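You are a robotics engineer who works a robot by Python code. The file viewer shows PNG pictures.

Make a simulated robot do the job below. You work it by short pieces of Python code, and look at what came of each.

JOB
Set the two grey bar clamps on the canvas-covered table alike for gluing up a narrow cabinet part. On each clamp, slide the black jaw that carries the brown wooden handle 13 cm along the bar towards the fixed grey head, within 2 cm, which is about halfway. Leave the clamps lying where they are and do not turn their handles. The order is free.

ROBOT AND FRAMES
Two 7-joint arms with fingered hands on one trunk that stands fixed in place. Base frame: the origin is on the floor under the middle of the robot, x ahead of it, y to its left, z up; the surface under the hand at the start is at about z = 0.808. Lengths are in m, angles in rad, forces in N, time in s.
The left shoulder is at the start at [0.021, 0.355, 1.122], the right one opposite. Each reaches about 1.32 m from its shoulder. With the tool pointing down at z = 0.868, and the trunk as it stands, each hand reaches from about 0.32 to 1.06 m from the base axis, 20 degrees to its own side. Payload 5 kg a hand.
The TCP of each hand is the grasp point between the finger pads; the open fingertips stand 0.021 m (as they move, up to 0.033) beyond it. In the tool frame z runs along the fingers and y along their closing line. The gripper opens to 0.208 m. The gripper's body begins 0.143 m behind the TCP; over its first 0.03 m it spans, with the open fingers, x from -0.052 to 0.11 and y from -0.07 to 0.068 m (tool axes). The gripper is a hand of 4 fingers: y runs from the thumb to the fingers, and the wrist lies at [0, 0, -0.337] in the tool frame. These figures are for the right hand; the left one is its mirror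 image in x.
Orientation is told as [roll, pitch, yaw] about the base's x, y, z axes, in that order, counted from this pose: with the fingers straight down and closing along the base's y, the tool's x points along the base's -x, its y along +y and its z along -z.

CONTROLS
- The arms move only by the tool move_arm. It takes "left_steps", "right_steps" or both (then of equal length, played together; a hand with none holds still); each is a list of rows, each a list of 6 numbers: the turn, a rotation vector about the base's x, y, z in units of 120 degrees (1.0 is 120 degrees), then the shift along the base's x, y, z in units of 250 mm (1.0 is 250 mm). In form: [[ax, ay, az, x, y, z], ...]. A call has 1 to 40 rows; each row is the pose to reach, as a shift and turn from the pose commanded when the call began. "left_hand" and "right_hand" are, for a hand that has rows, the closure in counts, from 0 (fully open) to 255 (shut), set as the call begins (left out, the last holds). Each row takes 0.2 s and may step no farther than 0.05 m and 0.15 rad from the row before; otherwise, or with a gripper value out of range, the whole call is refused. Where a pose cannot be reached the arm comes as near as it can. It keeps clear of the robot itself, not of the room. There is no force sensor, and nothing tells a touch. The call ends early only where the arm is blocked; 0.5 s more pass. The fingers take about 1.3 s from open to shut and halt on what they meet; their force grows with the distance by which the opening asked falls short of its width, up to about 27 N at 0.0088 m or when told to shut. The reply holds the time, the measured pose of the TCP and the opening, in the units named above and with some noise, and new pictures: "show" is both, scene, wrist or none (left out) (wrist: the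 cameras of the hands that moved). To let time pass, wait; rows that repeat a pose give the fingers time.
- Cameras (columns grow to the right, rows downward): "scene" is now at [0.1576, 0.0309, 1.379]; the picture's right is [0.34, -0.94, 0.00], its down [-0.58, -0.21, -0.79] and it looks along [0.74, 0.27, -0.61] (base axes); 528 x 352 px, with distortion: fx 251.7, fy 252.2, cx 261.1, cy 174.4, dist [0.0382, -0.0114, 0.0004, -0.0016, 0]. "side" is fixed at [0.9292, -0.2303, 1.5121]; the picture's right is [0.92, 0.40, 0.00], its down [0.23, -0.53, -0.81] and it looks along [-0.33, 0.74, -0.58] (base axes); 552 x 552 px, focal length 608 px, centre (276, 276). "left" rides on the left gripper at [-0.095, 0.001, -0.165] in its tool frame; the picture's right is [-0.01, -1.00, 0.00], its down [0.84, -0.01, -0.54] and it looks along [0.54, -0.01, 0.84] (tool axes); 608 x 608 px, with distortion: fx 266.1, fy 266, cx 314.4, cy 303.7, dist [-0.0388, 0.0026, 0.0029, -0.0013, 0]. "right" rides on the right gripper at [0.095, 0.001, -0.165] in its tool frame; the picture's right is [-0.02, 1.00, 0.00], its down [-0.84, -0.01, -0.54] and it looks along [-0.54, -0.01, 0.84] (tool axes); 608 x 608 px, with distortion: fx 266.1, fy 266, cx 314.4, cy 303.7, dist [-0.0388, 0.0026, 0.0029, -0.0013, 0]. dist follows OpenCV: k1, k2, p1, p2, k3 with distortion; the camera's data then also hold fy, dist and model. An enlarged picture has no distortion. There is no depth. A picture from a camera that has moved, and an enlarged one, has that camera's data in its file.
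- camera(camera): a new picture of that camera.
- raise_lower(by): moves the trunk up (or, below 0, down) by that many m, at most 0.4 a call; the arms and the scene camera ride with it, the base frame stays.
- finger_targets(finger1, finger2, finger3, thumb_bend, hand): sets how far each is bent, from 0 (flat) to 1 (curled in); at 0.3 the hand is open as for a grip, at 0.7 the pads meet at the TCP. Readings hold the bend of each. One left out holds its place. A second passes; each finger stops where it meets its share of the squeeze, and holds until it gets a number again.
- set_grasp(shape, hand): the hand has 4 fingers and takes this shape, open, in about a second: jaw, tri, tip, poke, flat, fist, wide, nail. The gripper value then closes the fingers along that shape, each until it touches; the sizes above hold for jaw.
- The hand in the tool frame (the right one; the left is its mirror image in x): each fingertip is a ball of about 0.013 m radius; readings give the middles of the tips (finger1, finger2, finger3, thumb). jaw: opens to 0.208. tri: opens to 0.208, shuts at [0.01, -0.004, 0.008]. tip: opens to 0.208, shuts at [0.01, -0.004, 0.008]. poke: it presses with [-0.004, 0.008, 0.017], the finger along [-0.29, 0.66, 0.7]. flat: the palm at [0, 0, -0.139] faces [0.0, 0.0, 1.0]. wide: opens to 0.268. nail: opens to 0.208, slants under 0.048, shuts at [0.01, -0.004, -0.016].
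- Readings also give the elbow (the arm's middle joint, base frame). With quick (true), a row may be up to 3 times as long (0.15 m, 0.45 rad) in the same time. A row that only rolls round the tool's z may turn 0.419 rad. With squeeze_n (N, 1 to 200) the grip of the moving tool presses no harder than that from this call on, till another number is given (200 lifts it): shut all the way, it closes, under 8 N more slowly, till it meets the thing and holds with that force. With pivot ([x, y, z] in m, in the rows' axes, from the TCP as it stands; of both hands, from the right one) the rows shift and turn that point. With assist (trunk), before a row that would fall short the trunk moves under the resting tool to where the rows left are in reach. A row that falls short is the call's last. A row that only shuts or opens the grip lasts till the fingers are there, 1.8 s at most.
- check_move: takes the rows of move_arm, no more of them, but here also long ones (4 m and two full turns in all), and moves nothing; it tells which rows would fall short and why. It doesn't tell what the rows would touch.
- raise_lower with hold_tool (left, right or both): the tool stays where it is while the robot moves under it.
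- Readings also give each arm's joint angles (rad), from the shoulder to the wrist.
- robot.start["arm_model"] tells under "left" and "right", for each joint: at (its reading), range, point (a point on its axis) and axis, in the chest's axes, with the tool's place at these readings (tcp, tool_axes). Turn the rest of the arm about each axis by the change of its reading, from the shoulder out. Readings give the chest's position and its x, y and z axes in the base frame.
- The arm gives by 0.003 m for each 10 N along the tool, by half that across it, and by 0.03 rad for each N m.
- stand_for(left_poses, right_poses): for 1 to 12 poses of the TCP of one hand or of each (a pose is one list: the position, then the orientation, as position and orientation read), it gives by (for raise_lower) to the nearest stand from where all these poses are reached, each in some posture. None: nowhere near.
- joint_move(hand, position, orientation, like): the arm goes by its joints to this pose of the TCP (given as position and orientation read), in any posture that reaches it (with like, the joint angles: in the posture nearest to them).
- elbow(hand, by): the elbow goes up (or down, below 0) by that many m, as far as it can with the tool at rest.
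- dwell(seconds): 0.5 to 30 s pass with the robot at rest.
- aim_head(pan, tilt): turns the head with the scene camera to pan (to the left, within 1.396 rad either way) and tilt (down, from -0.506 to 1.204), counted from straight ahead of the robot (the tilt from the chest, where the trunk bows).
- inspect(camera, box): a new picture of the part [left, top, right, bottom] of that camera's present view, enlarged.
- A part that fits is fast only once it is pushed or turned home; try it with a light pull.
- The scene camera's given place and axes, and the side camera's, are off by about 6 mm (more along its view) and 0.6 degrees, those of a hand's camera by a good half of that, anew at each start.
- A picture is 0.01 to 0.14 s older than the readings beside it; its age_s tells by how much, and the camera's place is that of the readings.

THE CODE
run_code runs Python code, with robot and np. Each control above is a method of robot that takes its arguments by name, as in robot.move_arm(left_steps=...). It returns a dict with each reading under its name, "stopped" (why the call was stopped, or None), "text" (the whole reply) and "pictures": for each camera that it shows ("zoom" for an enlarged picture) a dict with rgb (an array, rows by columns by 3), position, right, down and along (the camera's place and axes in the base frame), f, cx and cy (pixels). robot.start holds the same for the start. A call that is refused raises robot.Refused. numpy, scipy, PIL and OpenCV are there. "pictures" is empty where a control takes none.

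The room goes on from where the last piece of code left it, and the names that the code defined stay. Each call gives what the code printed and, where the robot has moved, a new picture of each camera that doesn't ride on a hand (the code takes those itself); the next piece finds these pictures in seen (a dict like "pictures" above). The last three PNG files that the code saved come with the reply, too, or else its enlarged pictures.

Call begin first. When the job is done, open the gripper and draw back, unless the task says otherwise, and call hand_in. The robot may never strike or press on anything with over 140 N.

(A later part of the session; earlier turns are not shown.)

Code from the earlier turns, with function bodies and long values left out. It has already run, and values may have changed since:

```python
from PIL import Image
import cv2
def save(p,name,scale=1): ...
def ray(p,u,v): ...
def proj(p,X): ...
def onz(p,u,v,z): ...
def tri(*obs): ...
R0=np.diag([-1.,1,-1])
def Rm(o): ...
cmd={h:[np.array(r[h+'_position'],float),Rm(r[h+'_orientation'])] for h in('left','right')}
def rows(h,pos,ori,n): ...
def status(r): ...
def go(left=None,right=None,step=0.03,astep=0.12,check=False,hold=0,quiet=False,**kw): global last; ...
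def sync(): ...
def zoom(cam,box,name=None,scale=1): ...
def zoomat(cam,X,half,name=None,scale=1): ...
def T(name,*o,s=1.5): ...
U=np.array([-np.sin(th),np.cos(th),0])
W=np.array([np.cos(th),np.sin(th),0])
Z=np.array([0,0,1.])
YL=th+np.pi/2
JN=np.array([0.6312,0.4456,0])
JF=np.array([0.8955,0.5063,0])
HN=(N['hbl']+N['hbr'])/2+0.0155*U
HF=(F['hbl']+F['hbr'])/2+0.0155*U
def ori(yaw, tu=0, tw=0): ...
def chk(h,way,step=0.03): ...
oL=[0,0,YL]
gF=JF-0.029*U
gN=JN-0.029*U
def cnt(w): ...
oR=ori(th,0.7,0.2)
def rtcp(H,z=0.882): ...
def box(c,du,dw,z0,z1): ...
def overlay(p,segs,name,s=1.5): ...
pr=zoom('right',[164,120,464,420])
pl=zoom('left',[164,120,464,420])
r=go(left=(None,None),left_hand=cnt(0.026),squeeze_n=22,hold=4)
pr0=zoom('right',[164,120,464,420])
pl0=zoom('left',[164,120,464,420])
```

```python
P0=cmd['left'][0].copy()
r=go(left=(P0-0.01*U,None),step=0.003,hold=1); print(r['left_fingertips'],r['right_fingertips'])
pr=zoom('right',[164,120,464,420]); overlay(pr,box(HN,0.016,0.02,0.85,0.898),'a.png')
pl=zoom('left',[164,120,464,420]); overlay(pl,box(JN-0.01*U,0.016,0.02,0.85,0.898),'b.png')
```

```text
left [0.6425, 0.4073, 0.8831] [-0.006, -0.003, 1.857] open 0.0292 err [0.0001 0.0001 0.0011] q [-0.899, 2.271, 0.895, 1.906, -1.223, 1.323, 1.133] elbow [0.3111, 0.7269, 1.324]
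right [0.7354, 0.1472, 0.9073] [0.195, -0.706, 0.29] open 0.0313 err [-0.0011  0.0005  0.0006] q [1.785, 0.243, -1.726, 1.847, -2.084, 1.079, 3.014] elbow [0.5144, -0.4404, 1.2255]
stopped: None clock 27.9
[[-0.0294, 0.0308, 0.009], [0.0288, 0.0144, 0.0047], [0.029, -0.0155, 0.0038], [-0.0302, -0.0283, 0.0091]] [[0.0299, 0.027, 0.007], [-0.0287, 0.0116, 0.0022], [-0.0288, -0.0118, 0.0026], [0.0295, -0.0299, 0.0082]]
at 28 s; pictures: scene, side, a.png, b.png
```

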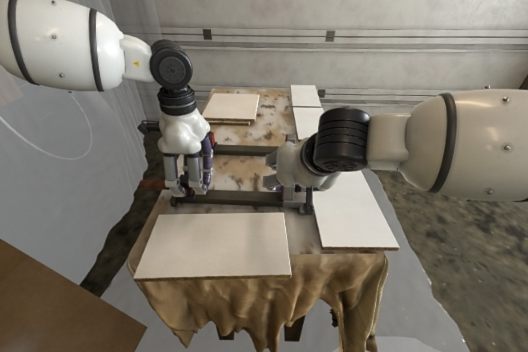

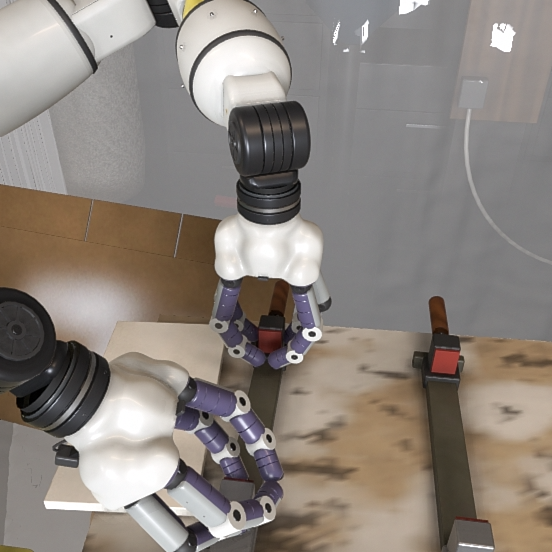

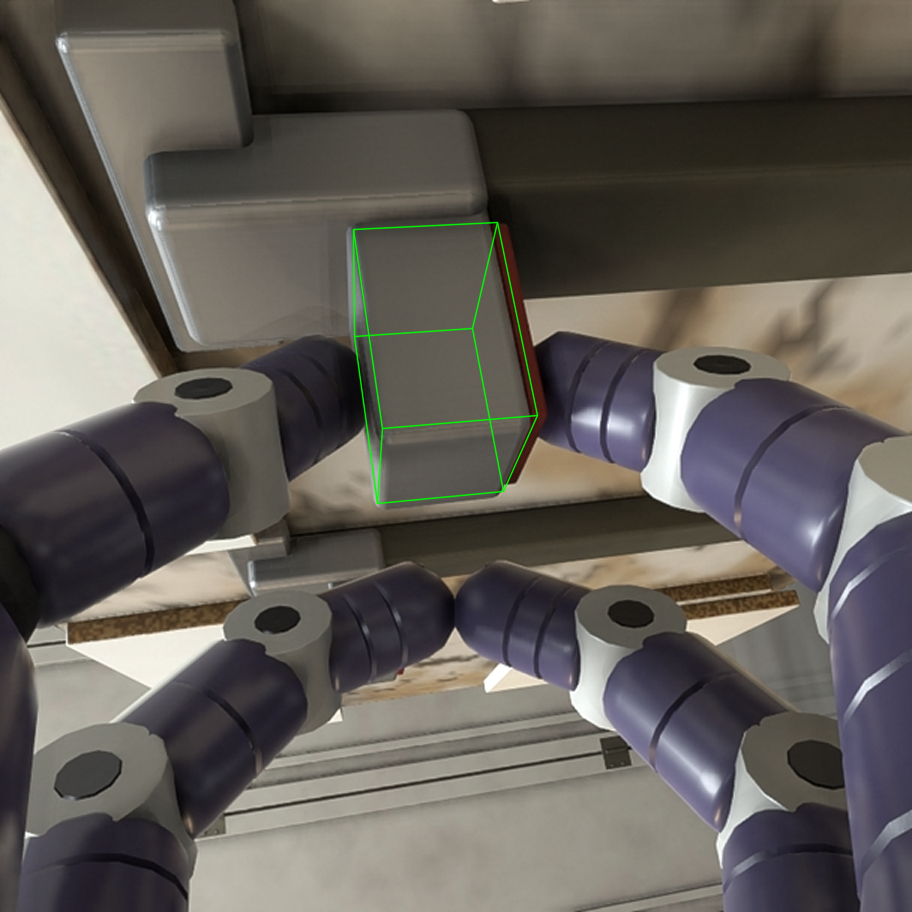

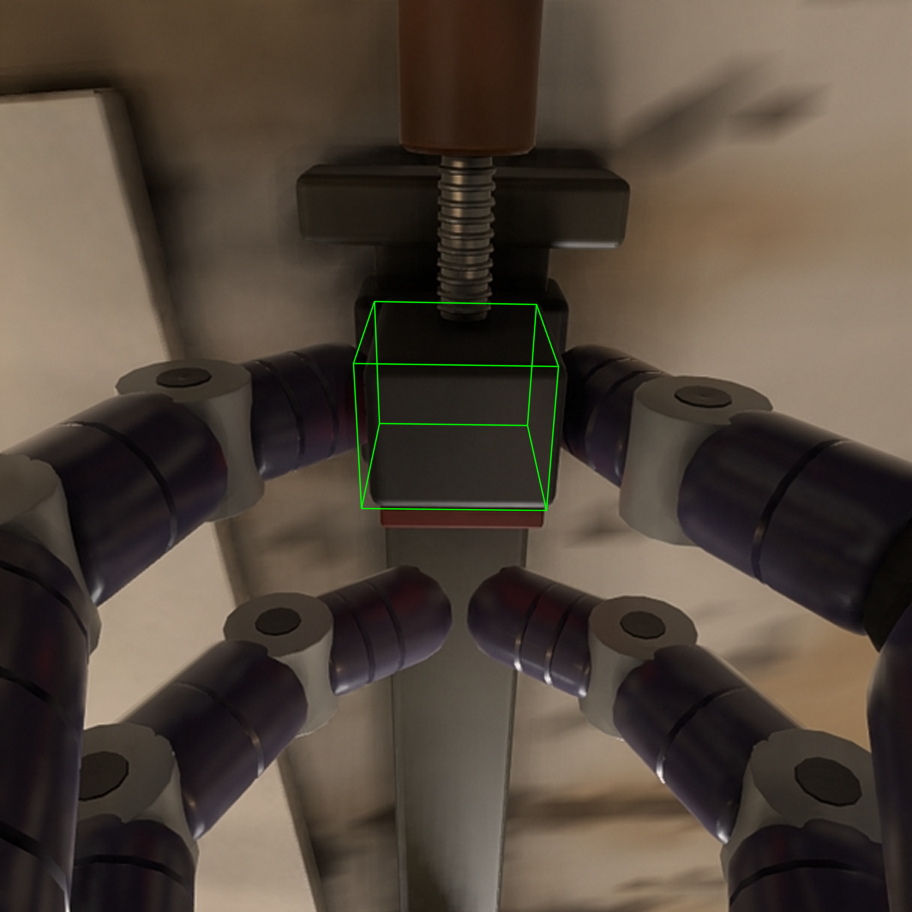

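```python
r=go(left=(P0-0.09*U,None),step=0.008,hold=1); print(r['left_fingertips'],r['right_fingertips'])
pr=robot.camera(camera='right')['pictures']['right']; overlay(pr,box(HN,0.016,0.02,0.85,0.898),'a.png')
pl=zoom('left',[114,80,514,480]); overlay(pl,box(JN-0.09*U,0.016,0.02,0.85,0.898),'b.png')
go(left=(P0-0.131*U,None),step=0.008,check=True)
```

```text
left [0.6653, 0.3305, 0.8835] [-0.002, -0.007, 1.856] open 0.0296 err [0.0004 0.0001 0.0015] q [-0.946, 2.419, 0.942, 1.847, -1.176, 1.292, 1.206] elbow [0.3626, 0.6695, 1.3375]
right [0.7354, 0.1473, 0.9074] [0.193, -0.706, 0.29] open 0.0313 err [-0.0011  0.0006  0.0007] q [1.787, 0.243, -1.723, 1.847, -2.079, 1.08, 3.011] elbow [0.5138, -0.4403, 1.2231]
stopped: None clock 30.3
[[-0.0291, 0.03, 0.0084], [0.0295, 0.0155, 0.0044], [0.0294, -0.0158, 0.004], [-0.0302, -0.0283, 0.0091]] [[0.0299, 0.027, 0.007], [-0.0287, 0.0116, 0.0022], [-0.0288, -0.0118, 0.0026], [0.0295, -0.0299, 0.0082]]
every row is in reach
left fingertips at the last pose, as now bent (base frame): [[0.639, 0.31, 0.873], [0.669, 0.258, 0.878], [0.7, 0.267, 0.878], [0.696, 0.328, 0.873]]
at 30 s; pictures: scene, side, a.png, b.png
```

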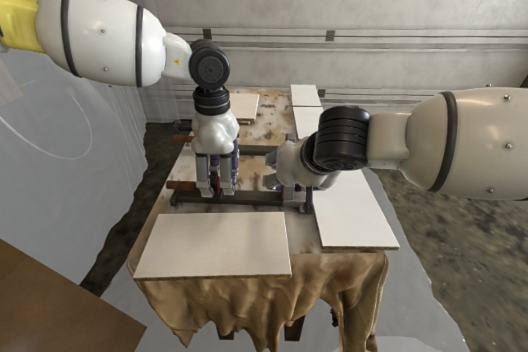

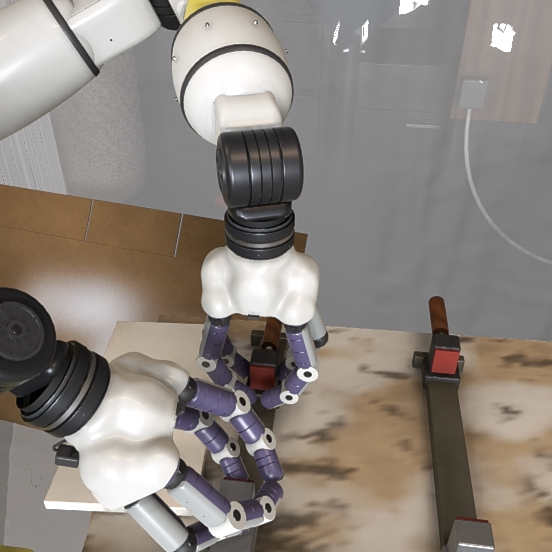

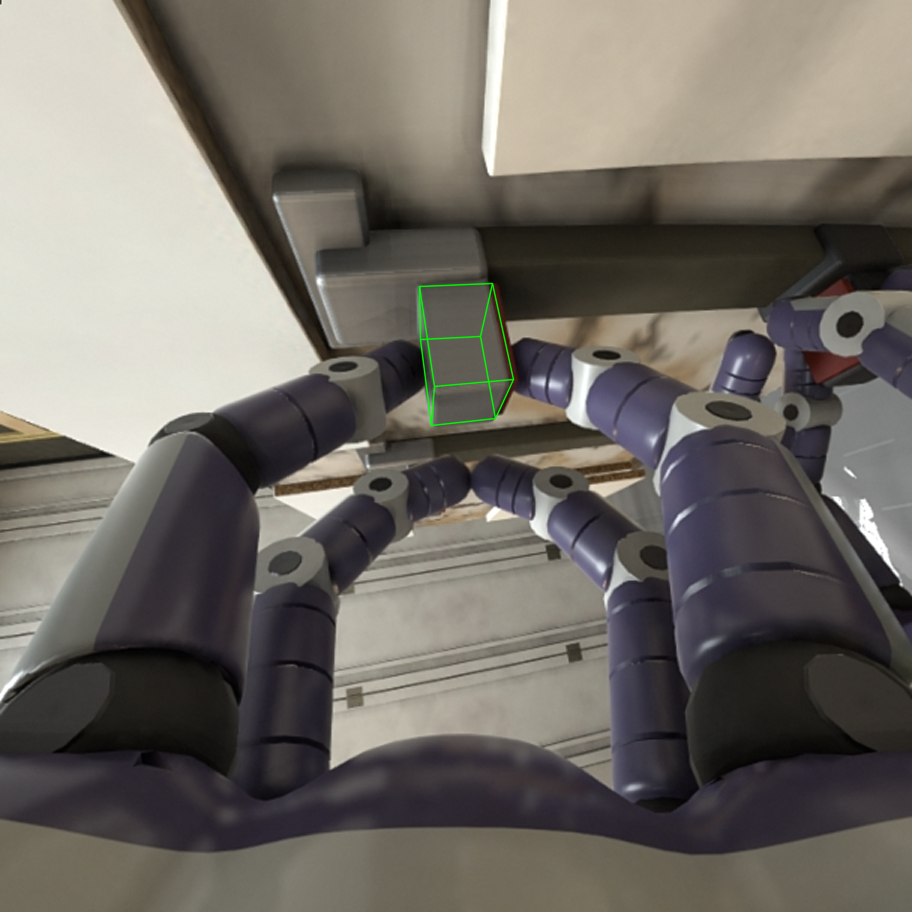

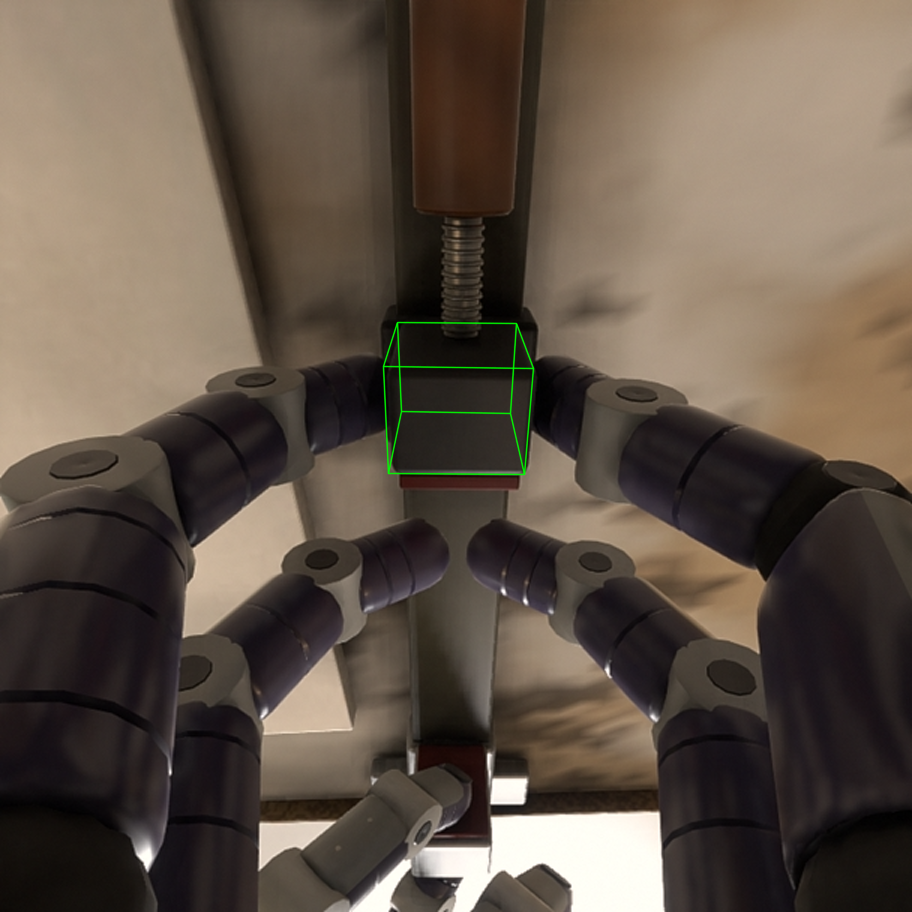

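```python
r=go(left=(P0-0.1305*U,None),step=0.007,hold=2)
pl=zoom('left',[114,80,514,480]); overlay(pl,box(JN-0.13*U,0.016,0.02,0.85,0.898),'a.png')
r=go(left=(None,None),left_hand=cnt(0.075),hold=3)
r=go(right=(None,None),right_hand=cnt(0.068),hold=3)
pl=zoom('left',[114,80,514,480]); overlay(pl,box(JN-0.13*U,0.016,0.02,0.85,0.898),'b.png')
pr=robot.camera(camera='right')['pictures']['right']; overlay(pr,box(HN,0.016,0.02,0.85,0.898),'c.png')
```

```text
left [0.676, 0.293, 0.8828] [-0.005, -0.004, 1.857] open 0.0292 err [-0.0003  0.0014  0.0008] q [-0.97, 2.487, 0.967, 1.812, -1.161, 1.279, 1.239] elbow [0.3834, 0.6401, 1.3388]
right [0.7354, 0.1473, 0.9074] [0.193, -0.706, 0.29] open 0.0313 err [-0.0011  0.0006  0.0007] q [1.787, 0.243, -1.723, 1.847, -2.079, 1.08, 3.011] elbow [0.5138, -0.4403, 1.2231]
stopped: None clock 32.4
left [0.6779, 0.291, 0.8822] [-0.003, -0.003, 1.859] open 0.0762 err [ 0.0016 -0.0006  0.0002] q [-0.972, 2.487, 0.967, 1.81, -1.159, 1.278, 1.241] elbow [0.3851, 0.6434, 1.3405]
right [0.7354, 0.1472, 0.9074] [0.195, -0.706, 0.29] open 0.0313 err [-0.0011  0.0005  0.0007] q [1.787, 0.243, -1.723, 1.847, -2.08, 1.08, 3.011] elbow [0.5138, -0.4403, 1.2231]
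stopped: None clock 34.1
left [0.6778, 0.2911, 0.8821] [-0.003, -0.003, 1.859] open 0.0762 err [ 0.0015 -0.0005  0.0001] q [-0.972, 2.487, 0.967, 1.81, -1.159, 1.278, 1.241] elbow [0.3851, 0.6434, 1.3405]
right [0.7357, 0.1476, 0.9065] [0.202, -0.704, 0.284] open 0.0675 err [-0.0008  0.0009 -0.0002] q [1.785, 0.244, -1.721, 1.847, -2.08, 1.077, 3.012] elbow [0.5153, -0.4445, 1.2201]
stopped: None clock 35.9
at 36 s; pictures: scene, side, a.png, b.png, c.png
```

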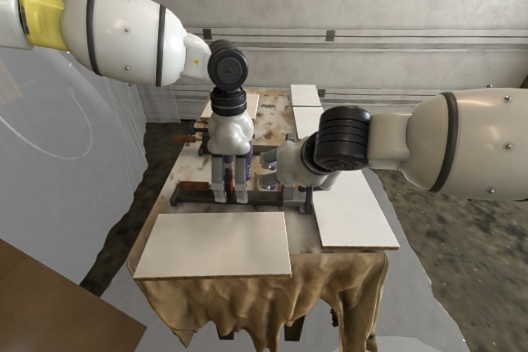

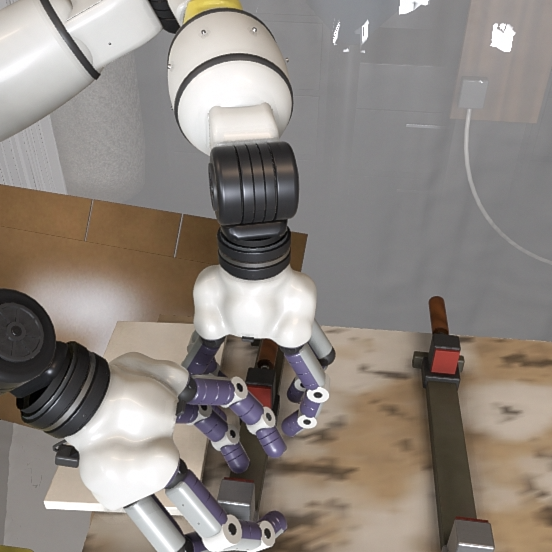

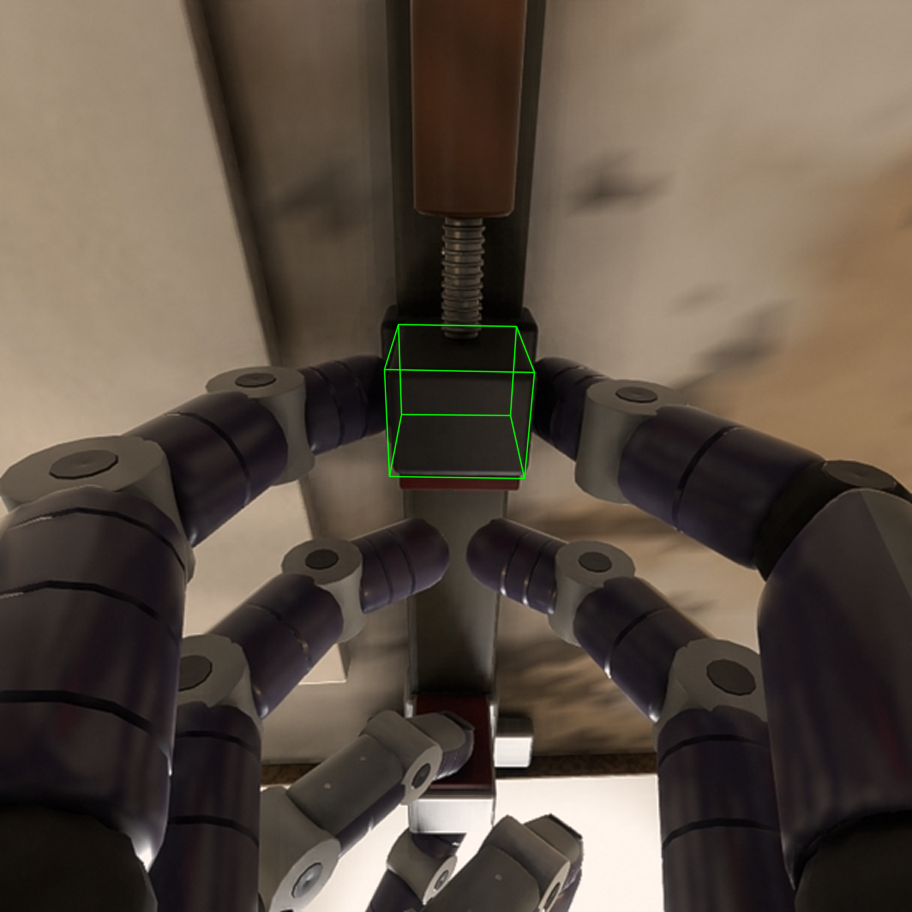

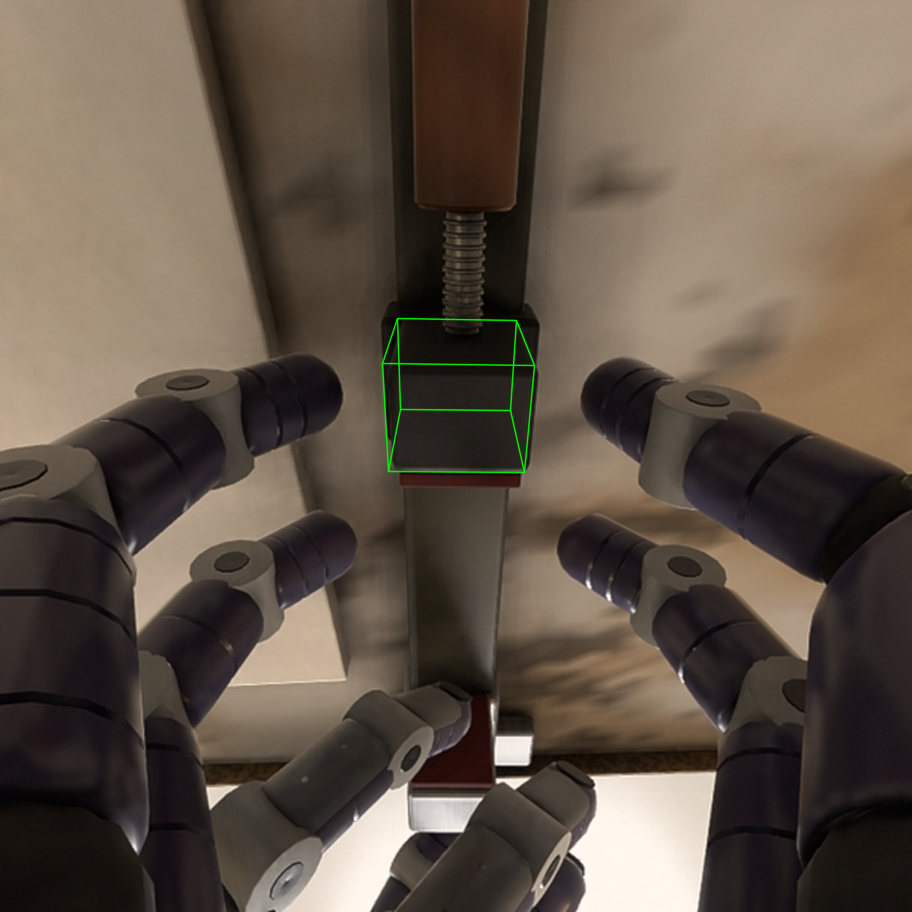

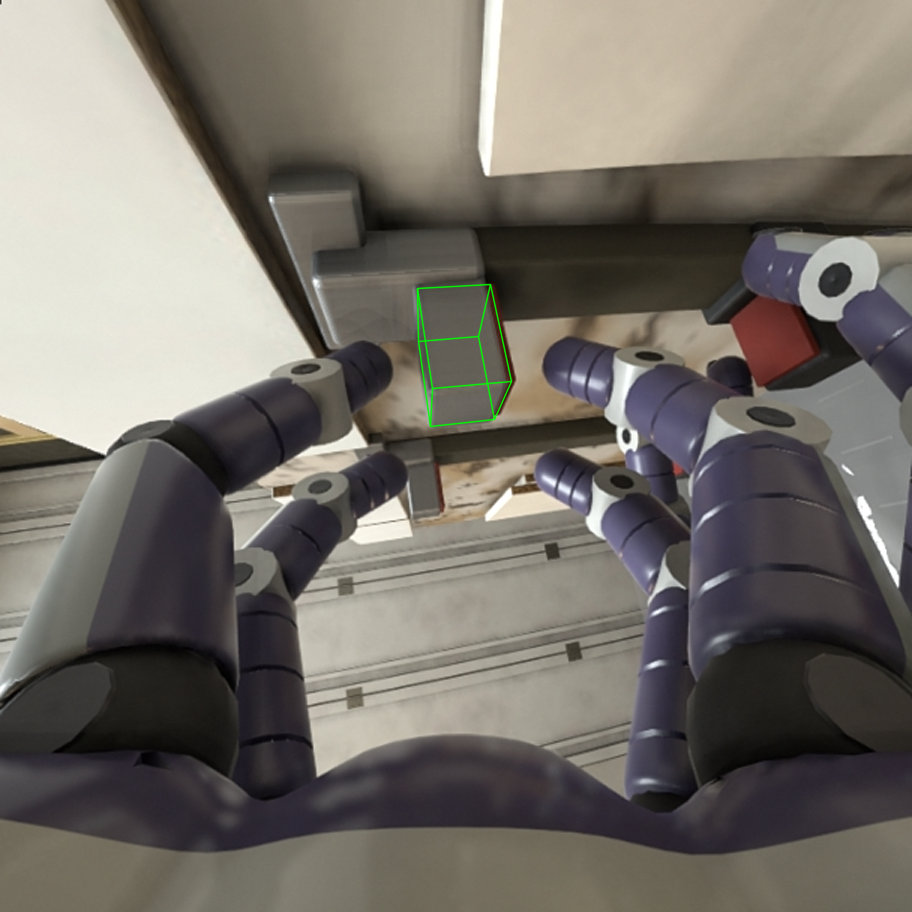

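```python
r=go(left=(cmd['left'][0]+0.10*Z,None),right=(cmd['right'][0]+0.10*Z,None),step=0.015)
r=go(left=(gN+Z*1.02+0.03*U,None),step=0.03,hold=1)
for tu,tw in((0,0),(0,-0.2),(0.15,0),(0.25,0)):
    o=ori(YL,tu,tw); print(tu,tw)
    chk('left',[(gF+Z*1.0,o),(gF+Z*0.882,o),(gF+Z*0.882-0.135*U,o),(gF+Z*0.98-0.135*U,o)])
chk('right',[(rtcp(HF)+0.1*Z,oR),(rtcp(HF),oR)])
```

```text
left [0.6767, 0.2911, 0.9816] [-0.006, 0.001, 1.859] open 0.0762 err [ 0.0004 -0.0005 -0.0004] q [-0.878, 2.491, 1.028, 1.751, -1.063, 1.41, 1.196] elbow [0.3647, 0.639, 1.3755]
right [0.7354, 0.1477, 1.0055] [0.2, -0.703, 0.283] open 0.0675 err [-0.0011  0.001  -0.0012] q [1.834, 0.251, -1.576, 1.812, -1.946, 1.183, 2.899] elbow [0.5053, -0.4473, 1.2517]
stopped: None clock 37.8
left [0.6299, 0.4445, 1.0205] [0.001, 0.005, 1.859] open 0.0762 err [-0.001  -0.0021  0.0005] q [-0.752, 2.215, 0.976, 1.824, -1.103, 1.552, 1.038] elbow [0.2664, 0.7446, 1.3499]
right [0.7353, 0.1476, 1.006] [0.201, -0.705, 0.286] open 0.0675 err [-0.0012  0.0009 -0.0007] q [1.833, 0.253, -1.578, 1.813, -1.95, 1.182, 2.901] elbow [0.5048, -0.4487, 1.2512]
stopped: None clock 39.6
0 0
23 left hand would fall short: row 10, 11, 12, 13, 14, 15, 16, 17, 18, 19, 20, 21, 22, 23 (row 10: joint 1, 2 at its end (1 is at the shoulder); short by 0.016 m and 0.0 rad; another posture of the arm reaches the last pose; with assist the robot looks for a place from which the rows are in reach)
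left fingertips at the last pose, as now bent (base frame): [[0.885, 0.362, 0.971], [0.902, 0.307, 0.972], [0.998, 0.335, 0.972], [0.982, 0.392, 0.972]]
0 -0.2
23 left hand would fall short: row 16, 17, 18, 19, 20, 21, 22, 23 (row 16: joint 1, 2 at its end (1 is at the shoulder); short by 0.017 m and 0.0 rad; another posture of the arm reaches the last pose; with assist the robot looks for a place from which the rows are in reach)
left fingertips at the last pose, as now bent (base frame): [[0.886, 0.36, 0.966], [0.902, 0.306, 0.978], [0.998, 0.334, 0.978], [0.983, 0.39, 0.967]]
0.15 0
23 left hand would fall short: row 16, 17, 18, 19, 20, 21, 22, 23 (row 16: joint 1, 2 at its end (1 is at the shoulder); short by 0.01 m and 0.0 rad; another posture of the arm reaches the last pose; with assist the robot looks for a place from which the rows are in reach)
left fingertips at the last pose, as now bent (base frame): [[0.887, 0.363, 0.964], [0.903, 0.307, 0.965], [0.998, 0.335, 0.98], [0.983, 0.392, 0.98]]
0.25 0
23 left hand would fall short: row 18, 19, 20, 21, 22, 23 (row 18: joint 1, 2 at its end (1 is at the shoulder); short by 0.029 m and 0.0 rad; another posture of the arm reaches the last pose; with assist the robot looks for a place from which the rows are in reach)
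left fingertips at the last pose, as now bent (base frame): [[0.889, 0.363, 0.959], [0.905, 0.308, 0.96], [0.998, 0.335, 0.985], [0.982, 0.392, 0.985]]
14 every row is in reach
right fingertips at the last pose, as now bent (base frame): [[0.967, 0.245, 0.888], [1.009, 0.257, 0.926], [1.046, 0.174, 0.912], [1.003, 0.16, 0.874]]
at 40 s; pictures: scene, side
```

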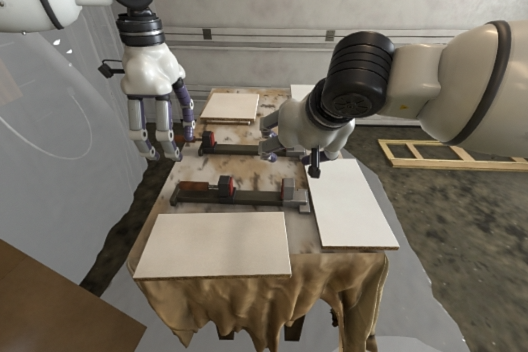

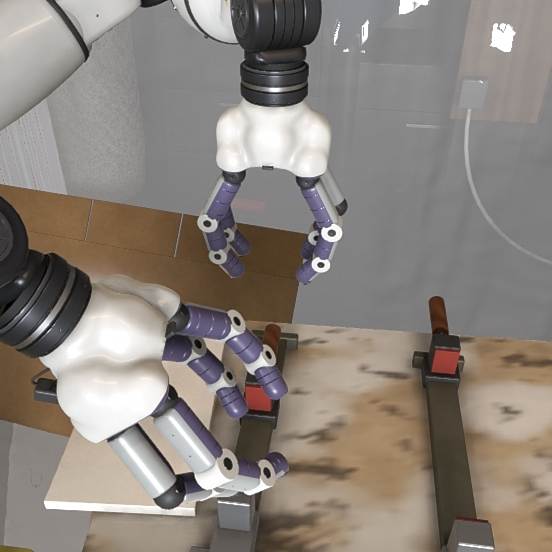

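```python
def ltcp(J,o,z=0.875): return J-0.001*U+Z*z-(o.as_matrix()@R0)@np.array([-0.029,0,0.008])
for tu,tw in((0.15,-0.2),(0.1,-0.35),(0.2,-0.3),(0,-0.45),(0.25,-0.4)):
    o=ori(YL,tu,tw); print(tu,tw); g=ltcp(JF,o)
    chk('left',[(g+Z*0.1,o),(g,o),(g-0.145*U,o),(g+Z*0.1-0.145*U,o)])
```

```text
0.15 -0.2
23 left hand would fall short: row 19, 20, 21, 22, 23 (row 19: joint 1, 2 at its end (1 is at the shoulder); short by 0.03 m and 0.0 rad; another posture of the arm reaches the last pose; with assist the robot looks for a place from which the rows are in reach)
left fingertips at the last pose, as now bent (base frame): [[0.889, 0.352, 0.967], [0.903, 0.297, 0.979], [0.998, 0.325, 0.994], [0.985, 0.381, 0.983]]
0.1 -0.35
23 every row is in reach
left fingertips at the last pose, as now bent (base frame): [[0.889, 0.351, 0.969], [0.902, 0.299, 0.99], [0.998, 0.327, 1.0], [0.985, 0.381, 0.98]]
0.2 -0.3
23 every row is in reach
left fingertips at the last pose, as now bent (base frame): [[0.89, 0.352, 0.964], [0.902, 0.298, 0.982], [0.996, 0.326, 1.002], [0.984, 0.381, 0.985]]
0 -0.45
23 left hand would fall short: row 19, 20, 21, 22, 23 (row 19: joint 1, 2 at its end (1 is at the shoulder); short by 0.027 m and 0.0 rad; another posture of the arm reaches the last pose; with assist the robot looks for a place from which the rows are in reach)
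left fingertips at the last pose, as now bent (base frame): [[0.889, 0.351, 0.974], [0.903, 0.302, 1.001], [0.999, 0.33, 1.001], [0.985, 0.381, 0.975]]
0.25 -0.4
23 every row is in reach
left fingertips at the last pose, as now bent (base frame): [[0.89, 0.352, 0.962], [0.9, 0.299, 0.985], [0.993, 0.327, 1.01], [0.984, 0.381, 0.988]]
at 40 s; pictures: scene, side
```

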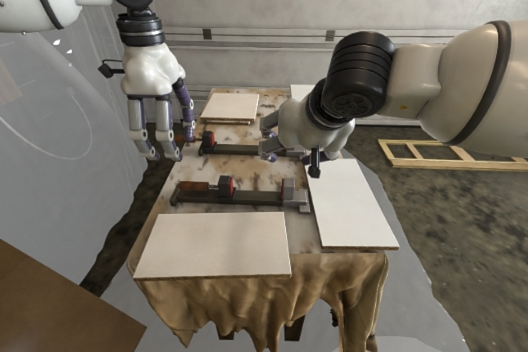

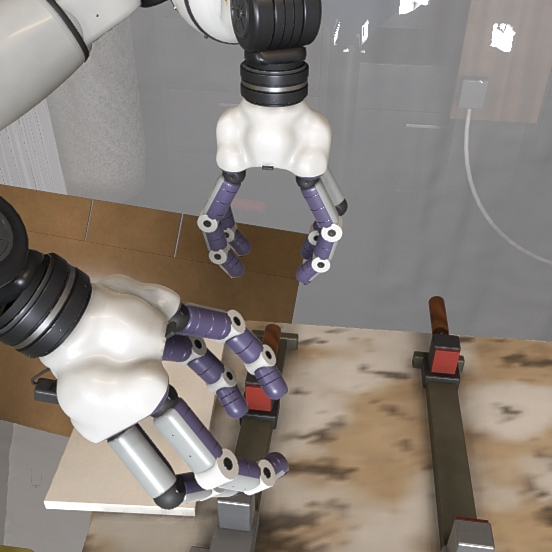

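```python
oF=ori(YL,0.15,-0.38); g=ltcp(JF,oF,0.877)
chk('left',[(g+Z*0.1,oF),(g,oF),(g-0.15*U,oF),(g+Z*0.1-0.15*U,oF)])
r=go(left=(g+Z*0.09,oF),hold=1)
r=go(right=(rtcp(HF)+0.09*Z,oR),hold=1)
r=go(left=(g+Z*0.05,oF),right=(rtcp(HF)+0.05*Z,oR),step=0.015,hold=2)
pr=zoom('right',[164,80,464,380]); overlay(pr,box(HF,0.016,0.02,0.85,0.898),'a.png')
pl=zoom('left',[164,80,464,380]); overlay(pl,box(JF,0.016,0.02,0.85,0.898),'b.png')
```

```text
24 every row is in reach
left fingertips at the last pose, as now bent (base frame): [[0.891, 0.347, 0.969], [0.903, 0.295, 0.991], [0.997, 0.322, 1.006], [0.986, 0.376, 0.985]]
left [0.8999, 0.4813, 0.9843] [-0.16, 0.376, 1.801] open 0.0763 err [-0.     -0.0003 -0.0007] q [-1.026, 2.356, 0.97, 1.208, -0.902, 1.203, 0.508] elbow [0.3601, 0.6936, 1.2976]
right [0.7352, 0.1478, 1.006] [0.201, -0.705, 0.286] open 0.0675 err [-0.0013  0.0011 -0.0007] q [1.834, 0.253, -1.576, 1.812, -1.948, 1.183, 2.901] elbow [0.5101, -0.4479, 1.248]
stopped: None clock 42.2
left [0.9002, 0.4812, 0.9839] [-0.164, 0.375, 1.801] open 0.0763 err [ 0.0003 -0.0004 -0.0011] q [-1.025, 2.356, 0.969, 1.21, -0.902, 1.199, 0.51] elbow [0.3581, 0.6928, 1.3]
right [1.0013, 0.2056, 0.9967] [0.201, -0.702, 0.287] open 0.0675 err [-0.0004  0.0006  0.    ] q [1.717, -0.066, -1.534, 0.902, -1.775, 1.012, 2.257] elbow [0.5242, -0.2852, 1.1939]
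stopped: None clock 44.8
left [0.9002, 0.4814, 0.9455] [-0.162, 0.377, 1.804] open 0.0763 err [ 0.0003 -0.0002  0.0005] q [-1.047, 2.351, 0.929, 1.236, -0.892, 1.136, 0.496] elbow [0.3647, 0.6975, 1.2916]
right [1.0014, 0.2058, 0.9565] [0.203, -0.707, 0.284] open 0.0675 err [-0.0003  0.0008 -0.0002] q [1.695, -0.056, -1.592, 0.929, -1.777, 0.955, 2.292] elbow [0.5258, -0.2925, 1.1861]
stopped: None clock 46.3
at 46 s; pictures: scene, side, a.png, b.png
```

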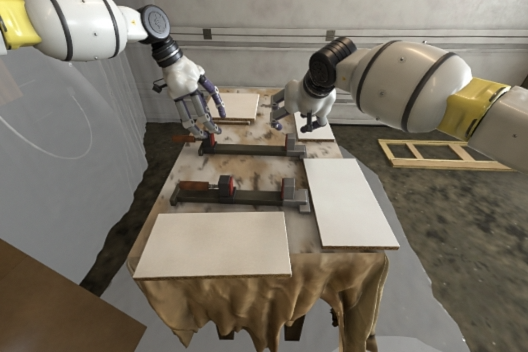

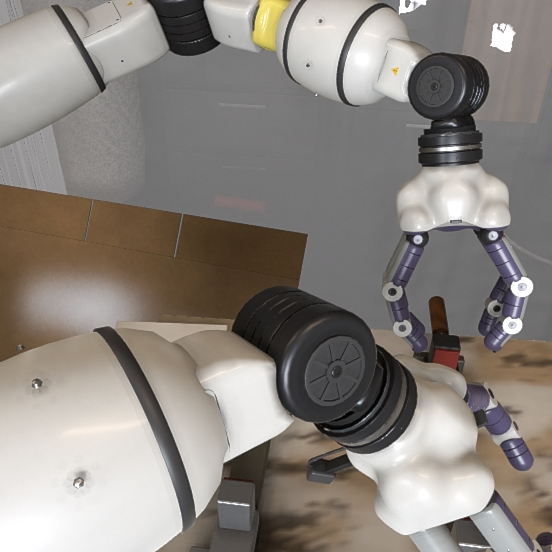

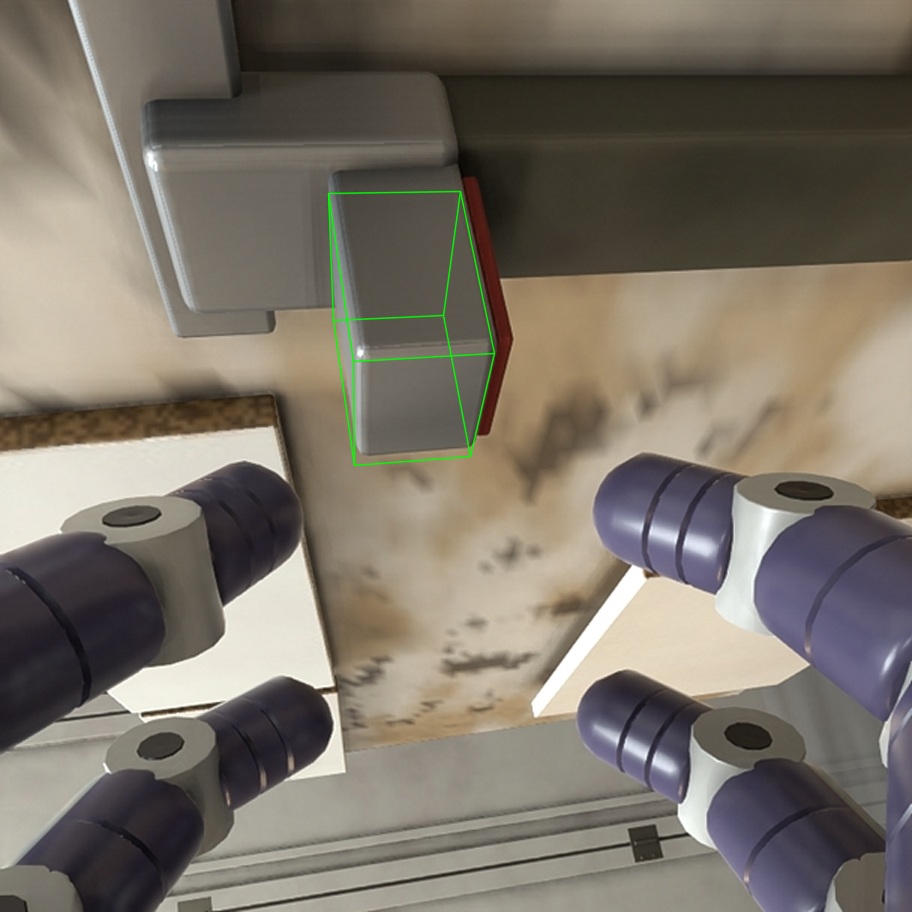

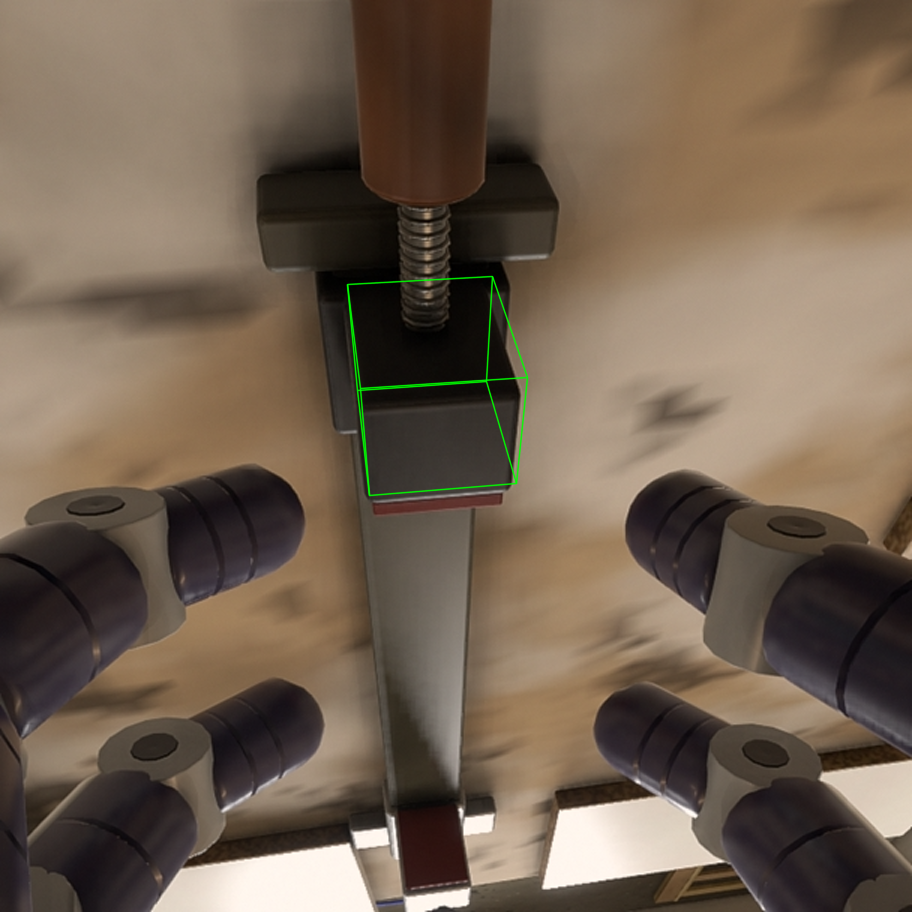

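```python
g=g-0.001*U-0.0005*W; gr=rtcp(HF)-0.002*W
r=go(left=(g,oF),right=(gr,oR),step=0.008,hold=2)
pr=zoom('right',[164,120,464,420]); overlay(pr,box(HF,0.016,0.02,0.85,0.898),'a.png')
pl=zoom('left',[164,120,464,420]); overlay(pl,box(JF,0.016,0.02,0.85,0.898),'b.png')
zoom('scene',[160,70,340,190],'c.png',1.7)
go(left=(g-0.131*U,None),step=0.008,check=True)
```

```text
left [0.8989, 0.4804, 0.8957] [-0.163, 0.375, 1.801] open 0.0763 err [-0.0008 -0.0001  0.0007] q [-1.066, 2.354, 0.864, 1.265, -0.866, 1.049, 0.475] elbow [0.3641, 0.6997, 1.2827]
right [0.9988, 0.2052, 0.9051] [0.202, -0.707, 0.284] open 0.0675 err [-0.001   0.0008 -0.0016] q [1.639, -0.047, -1.604, 0.951, -1.836, 0.92, 2.325] elbow [0.5271, -0.2947, 1.149]
stopped: None clock 48.6
every row is in reach
left fingertips at the last pose, as now bent (base frame): [[0.885, 0.364, 0.869], [0.897, 0.312, 0.891], [0.992, 0.34, 0.906], [0.981, 0.393, 0.885]]
at 49 s; pictures: scene, side, a.png, b.png, c.png
```

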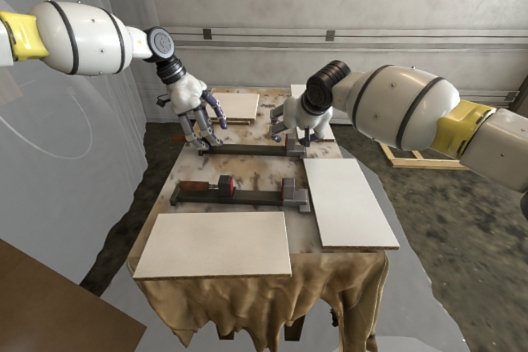

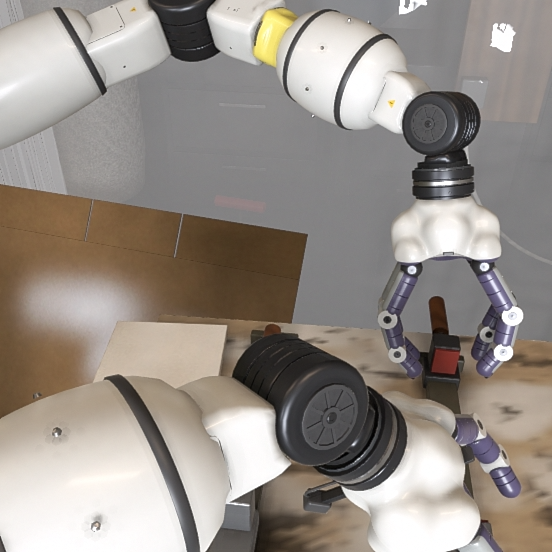

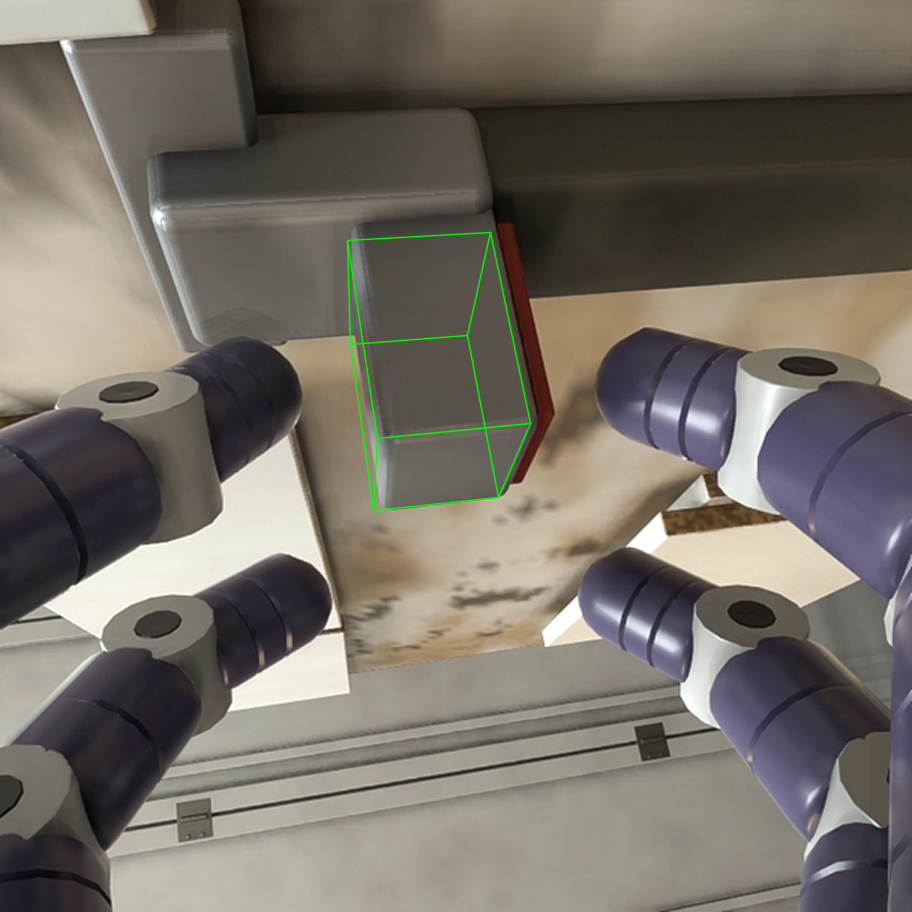

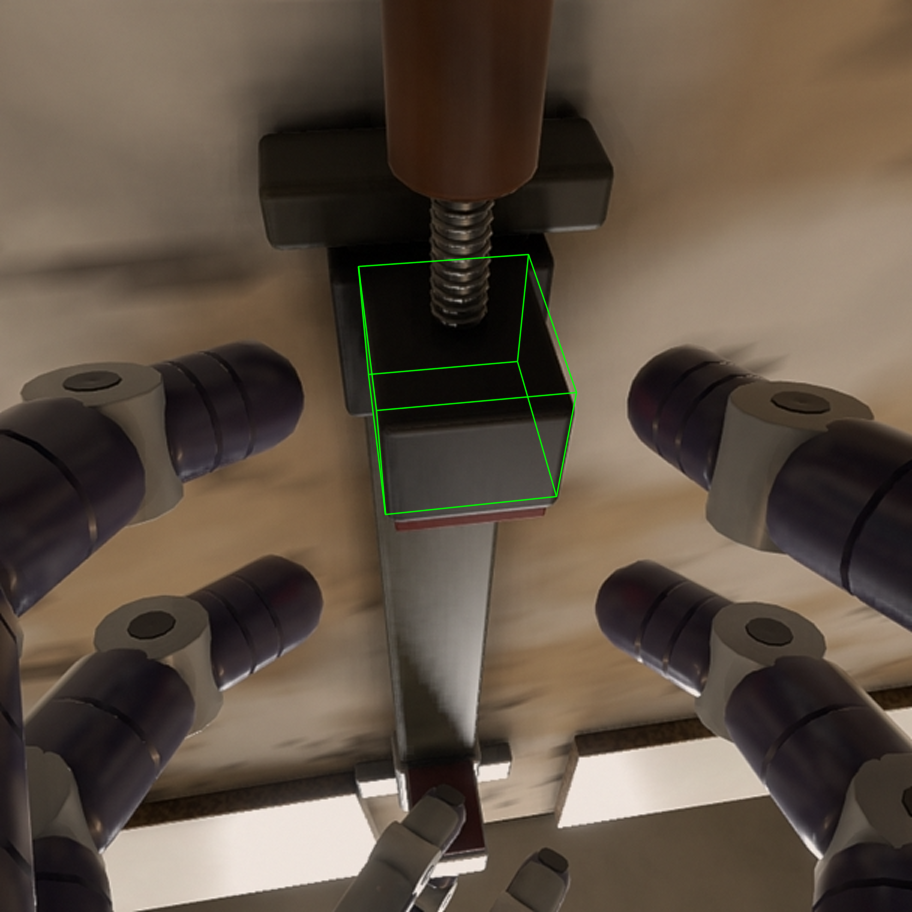

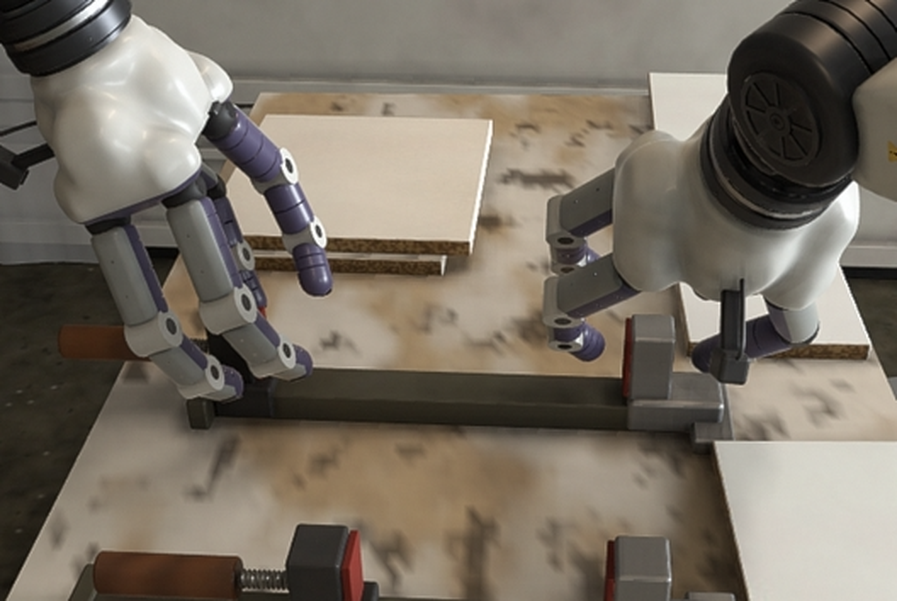

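```python
r=go(right=(None,None),right_hand=cnt(0.024),squeeze_n=14,hold=4); print(r['right_fingertips'],r['right_bend'])
r=go(left=(None,None),left_hand=cnt(0.026),squeeze_n=22,hold=4); print(r['left_fingertips'],r['left_bend'])
pl0=zoom('left',[164,120,464,420]); overlay(pl0,box(JF,0.016,0.02,0.85,0.898),'a.png')
r=go(left=(g-0.015*U,None),step=0.003,hold=1); print(r['left_fingertips'],r['right_fingertips'])
pl=zoom('left',[164,120,464,420]); overlay(pl,box(JF-0.015*U,0.016,0.02,0.85,0.898),'b.png')
pr=zoom('right',[164,120,464,420]); overlay(pr,box(HF,0.016,0.02,0.85,0.898),'c.png')
```

```text
left [0.8991, 0.4803, 0.8955] [-0.163, 0.375, 1.801] open 0.0763 err [-0.0006 -0.0002  0.0005] q [-1.066, 2.354, 0.864, 1.265, -0.866, 1.049, 0.475] elbow [0.3641, 0.6997, 1.2827]
right [0.9992, 0.2051, 0.9047] [0.198, -0.705, 0.285] open 0.0295 err [-0.0006  0.0007 -0.002 ] q [1.639, -0.049, -1.606, 0.951, -1.84, 0.922, 2.327] elbow [0.5264, -0.2905, 1.152]
stopped: None clock 50.3
[[0.0294, 0.0273, 0.0084], [-0.0293, 0.0121, 0.0035], [-0.0298, -0.0118, 0.003], [0.0296, -0.0279, 0.0083]] [0.64, 0.71, 0.71, 0.63]
left [0.8999, 0.4801, 0.895] [-0.157, 0.38, 1.802] open 0.0334 err [ 0.0002 -0.0004  0.    ] q [-1.07, 2.354, 0.866, 1.262, -0.862, 1.052, 0.473] elbow [0.3676, 0.6959, 1.2814]
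right [0.9992, 0.2052, 0.9047] [0.197, -0.705, 0.285] open 0.029 err [-0.0006  0.0008 -0.002 ] q [1.639, -0.049, -1.606, 0.951, -1.838, 0.922, 2.327] elbow [0.5264, -0.2905, 1.152]
stopped: None clock 52.3
[[-0.0297, 0.03, 0.0079], [0.0287, 0.0101, 0.0022], [0.0284, -0.012, 0.0014], [-0.0292, -0.0299, 0.0073]] [0.63, 0.72, 0.72, 0.63]
left [0.9033, 0.4676, 0.8942] [-0.158, 0.372, 1.805] open 0.0335 err [-0.0006  0.0015 -0.0008] q [-1.07, 2.375, 0.862, 1.26, -0.859, 1.045, 0.489] elbow [0.3718, 0.6888, 1.2851]
right [0.9992, 0.205, 0.9048] [0.197, -0.705, 0.287] open 0.029 err [-0.0006  0.0006 -0.0019] q [1.641, -0.049, -1.606, 0.949, -1.838, 0.922, 2.327] elbow [0.5264, -0.2905, 1.152]
stopped: None clock 53.9
[[-0.0297, 0.03, 0.0079], [0.0287, 0.0101, 0.0022], [0.0284, -0.012, 0.0014], [-0.0292, -0.0299, 0.0073]] [[0.0294, 0.0273, 0.0084], [-0.0293, 0.0121, 0.0035], [-0.0298, -0.0118, 0.003], [0.0292, -0.0294, 0.0071]]
at 54 s; pictures: scene, side, a.png, b.png, c.png
```

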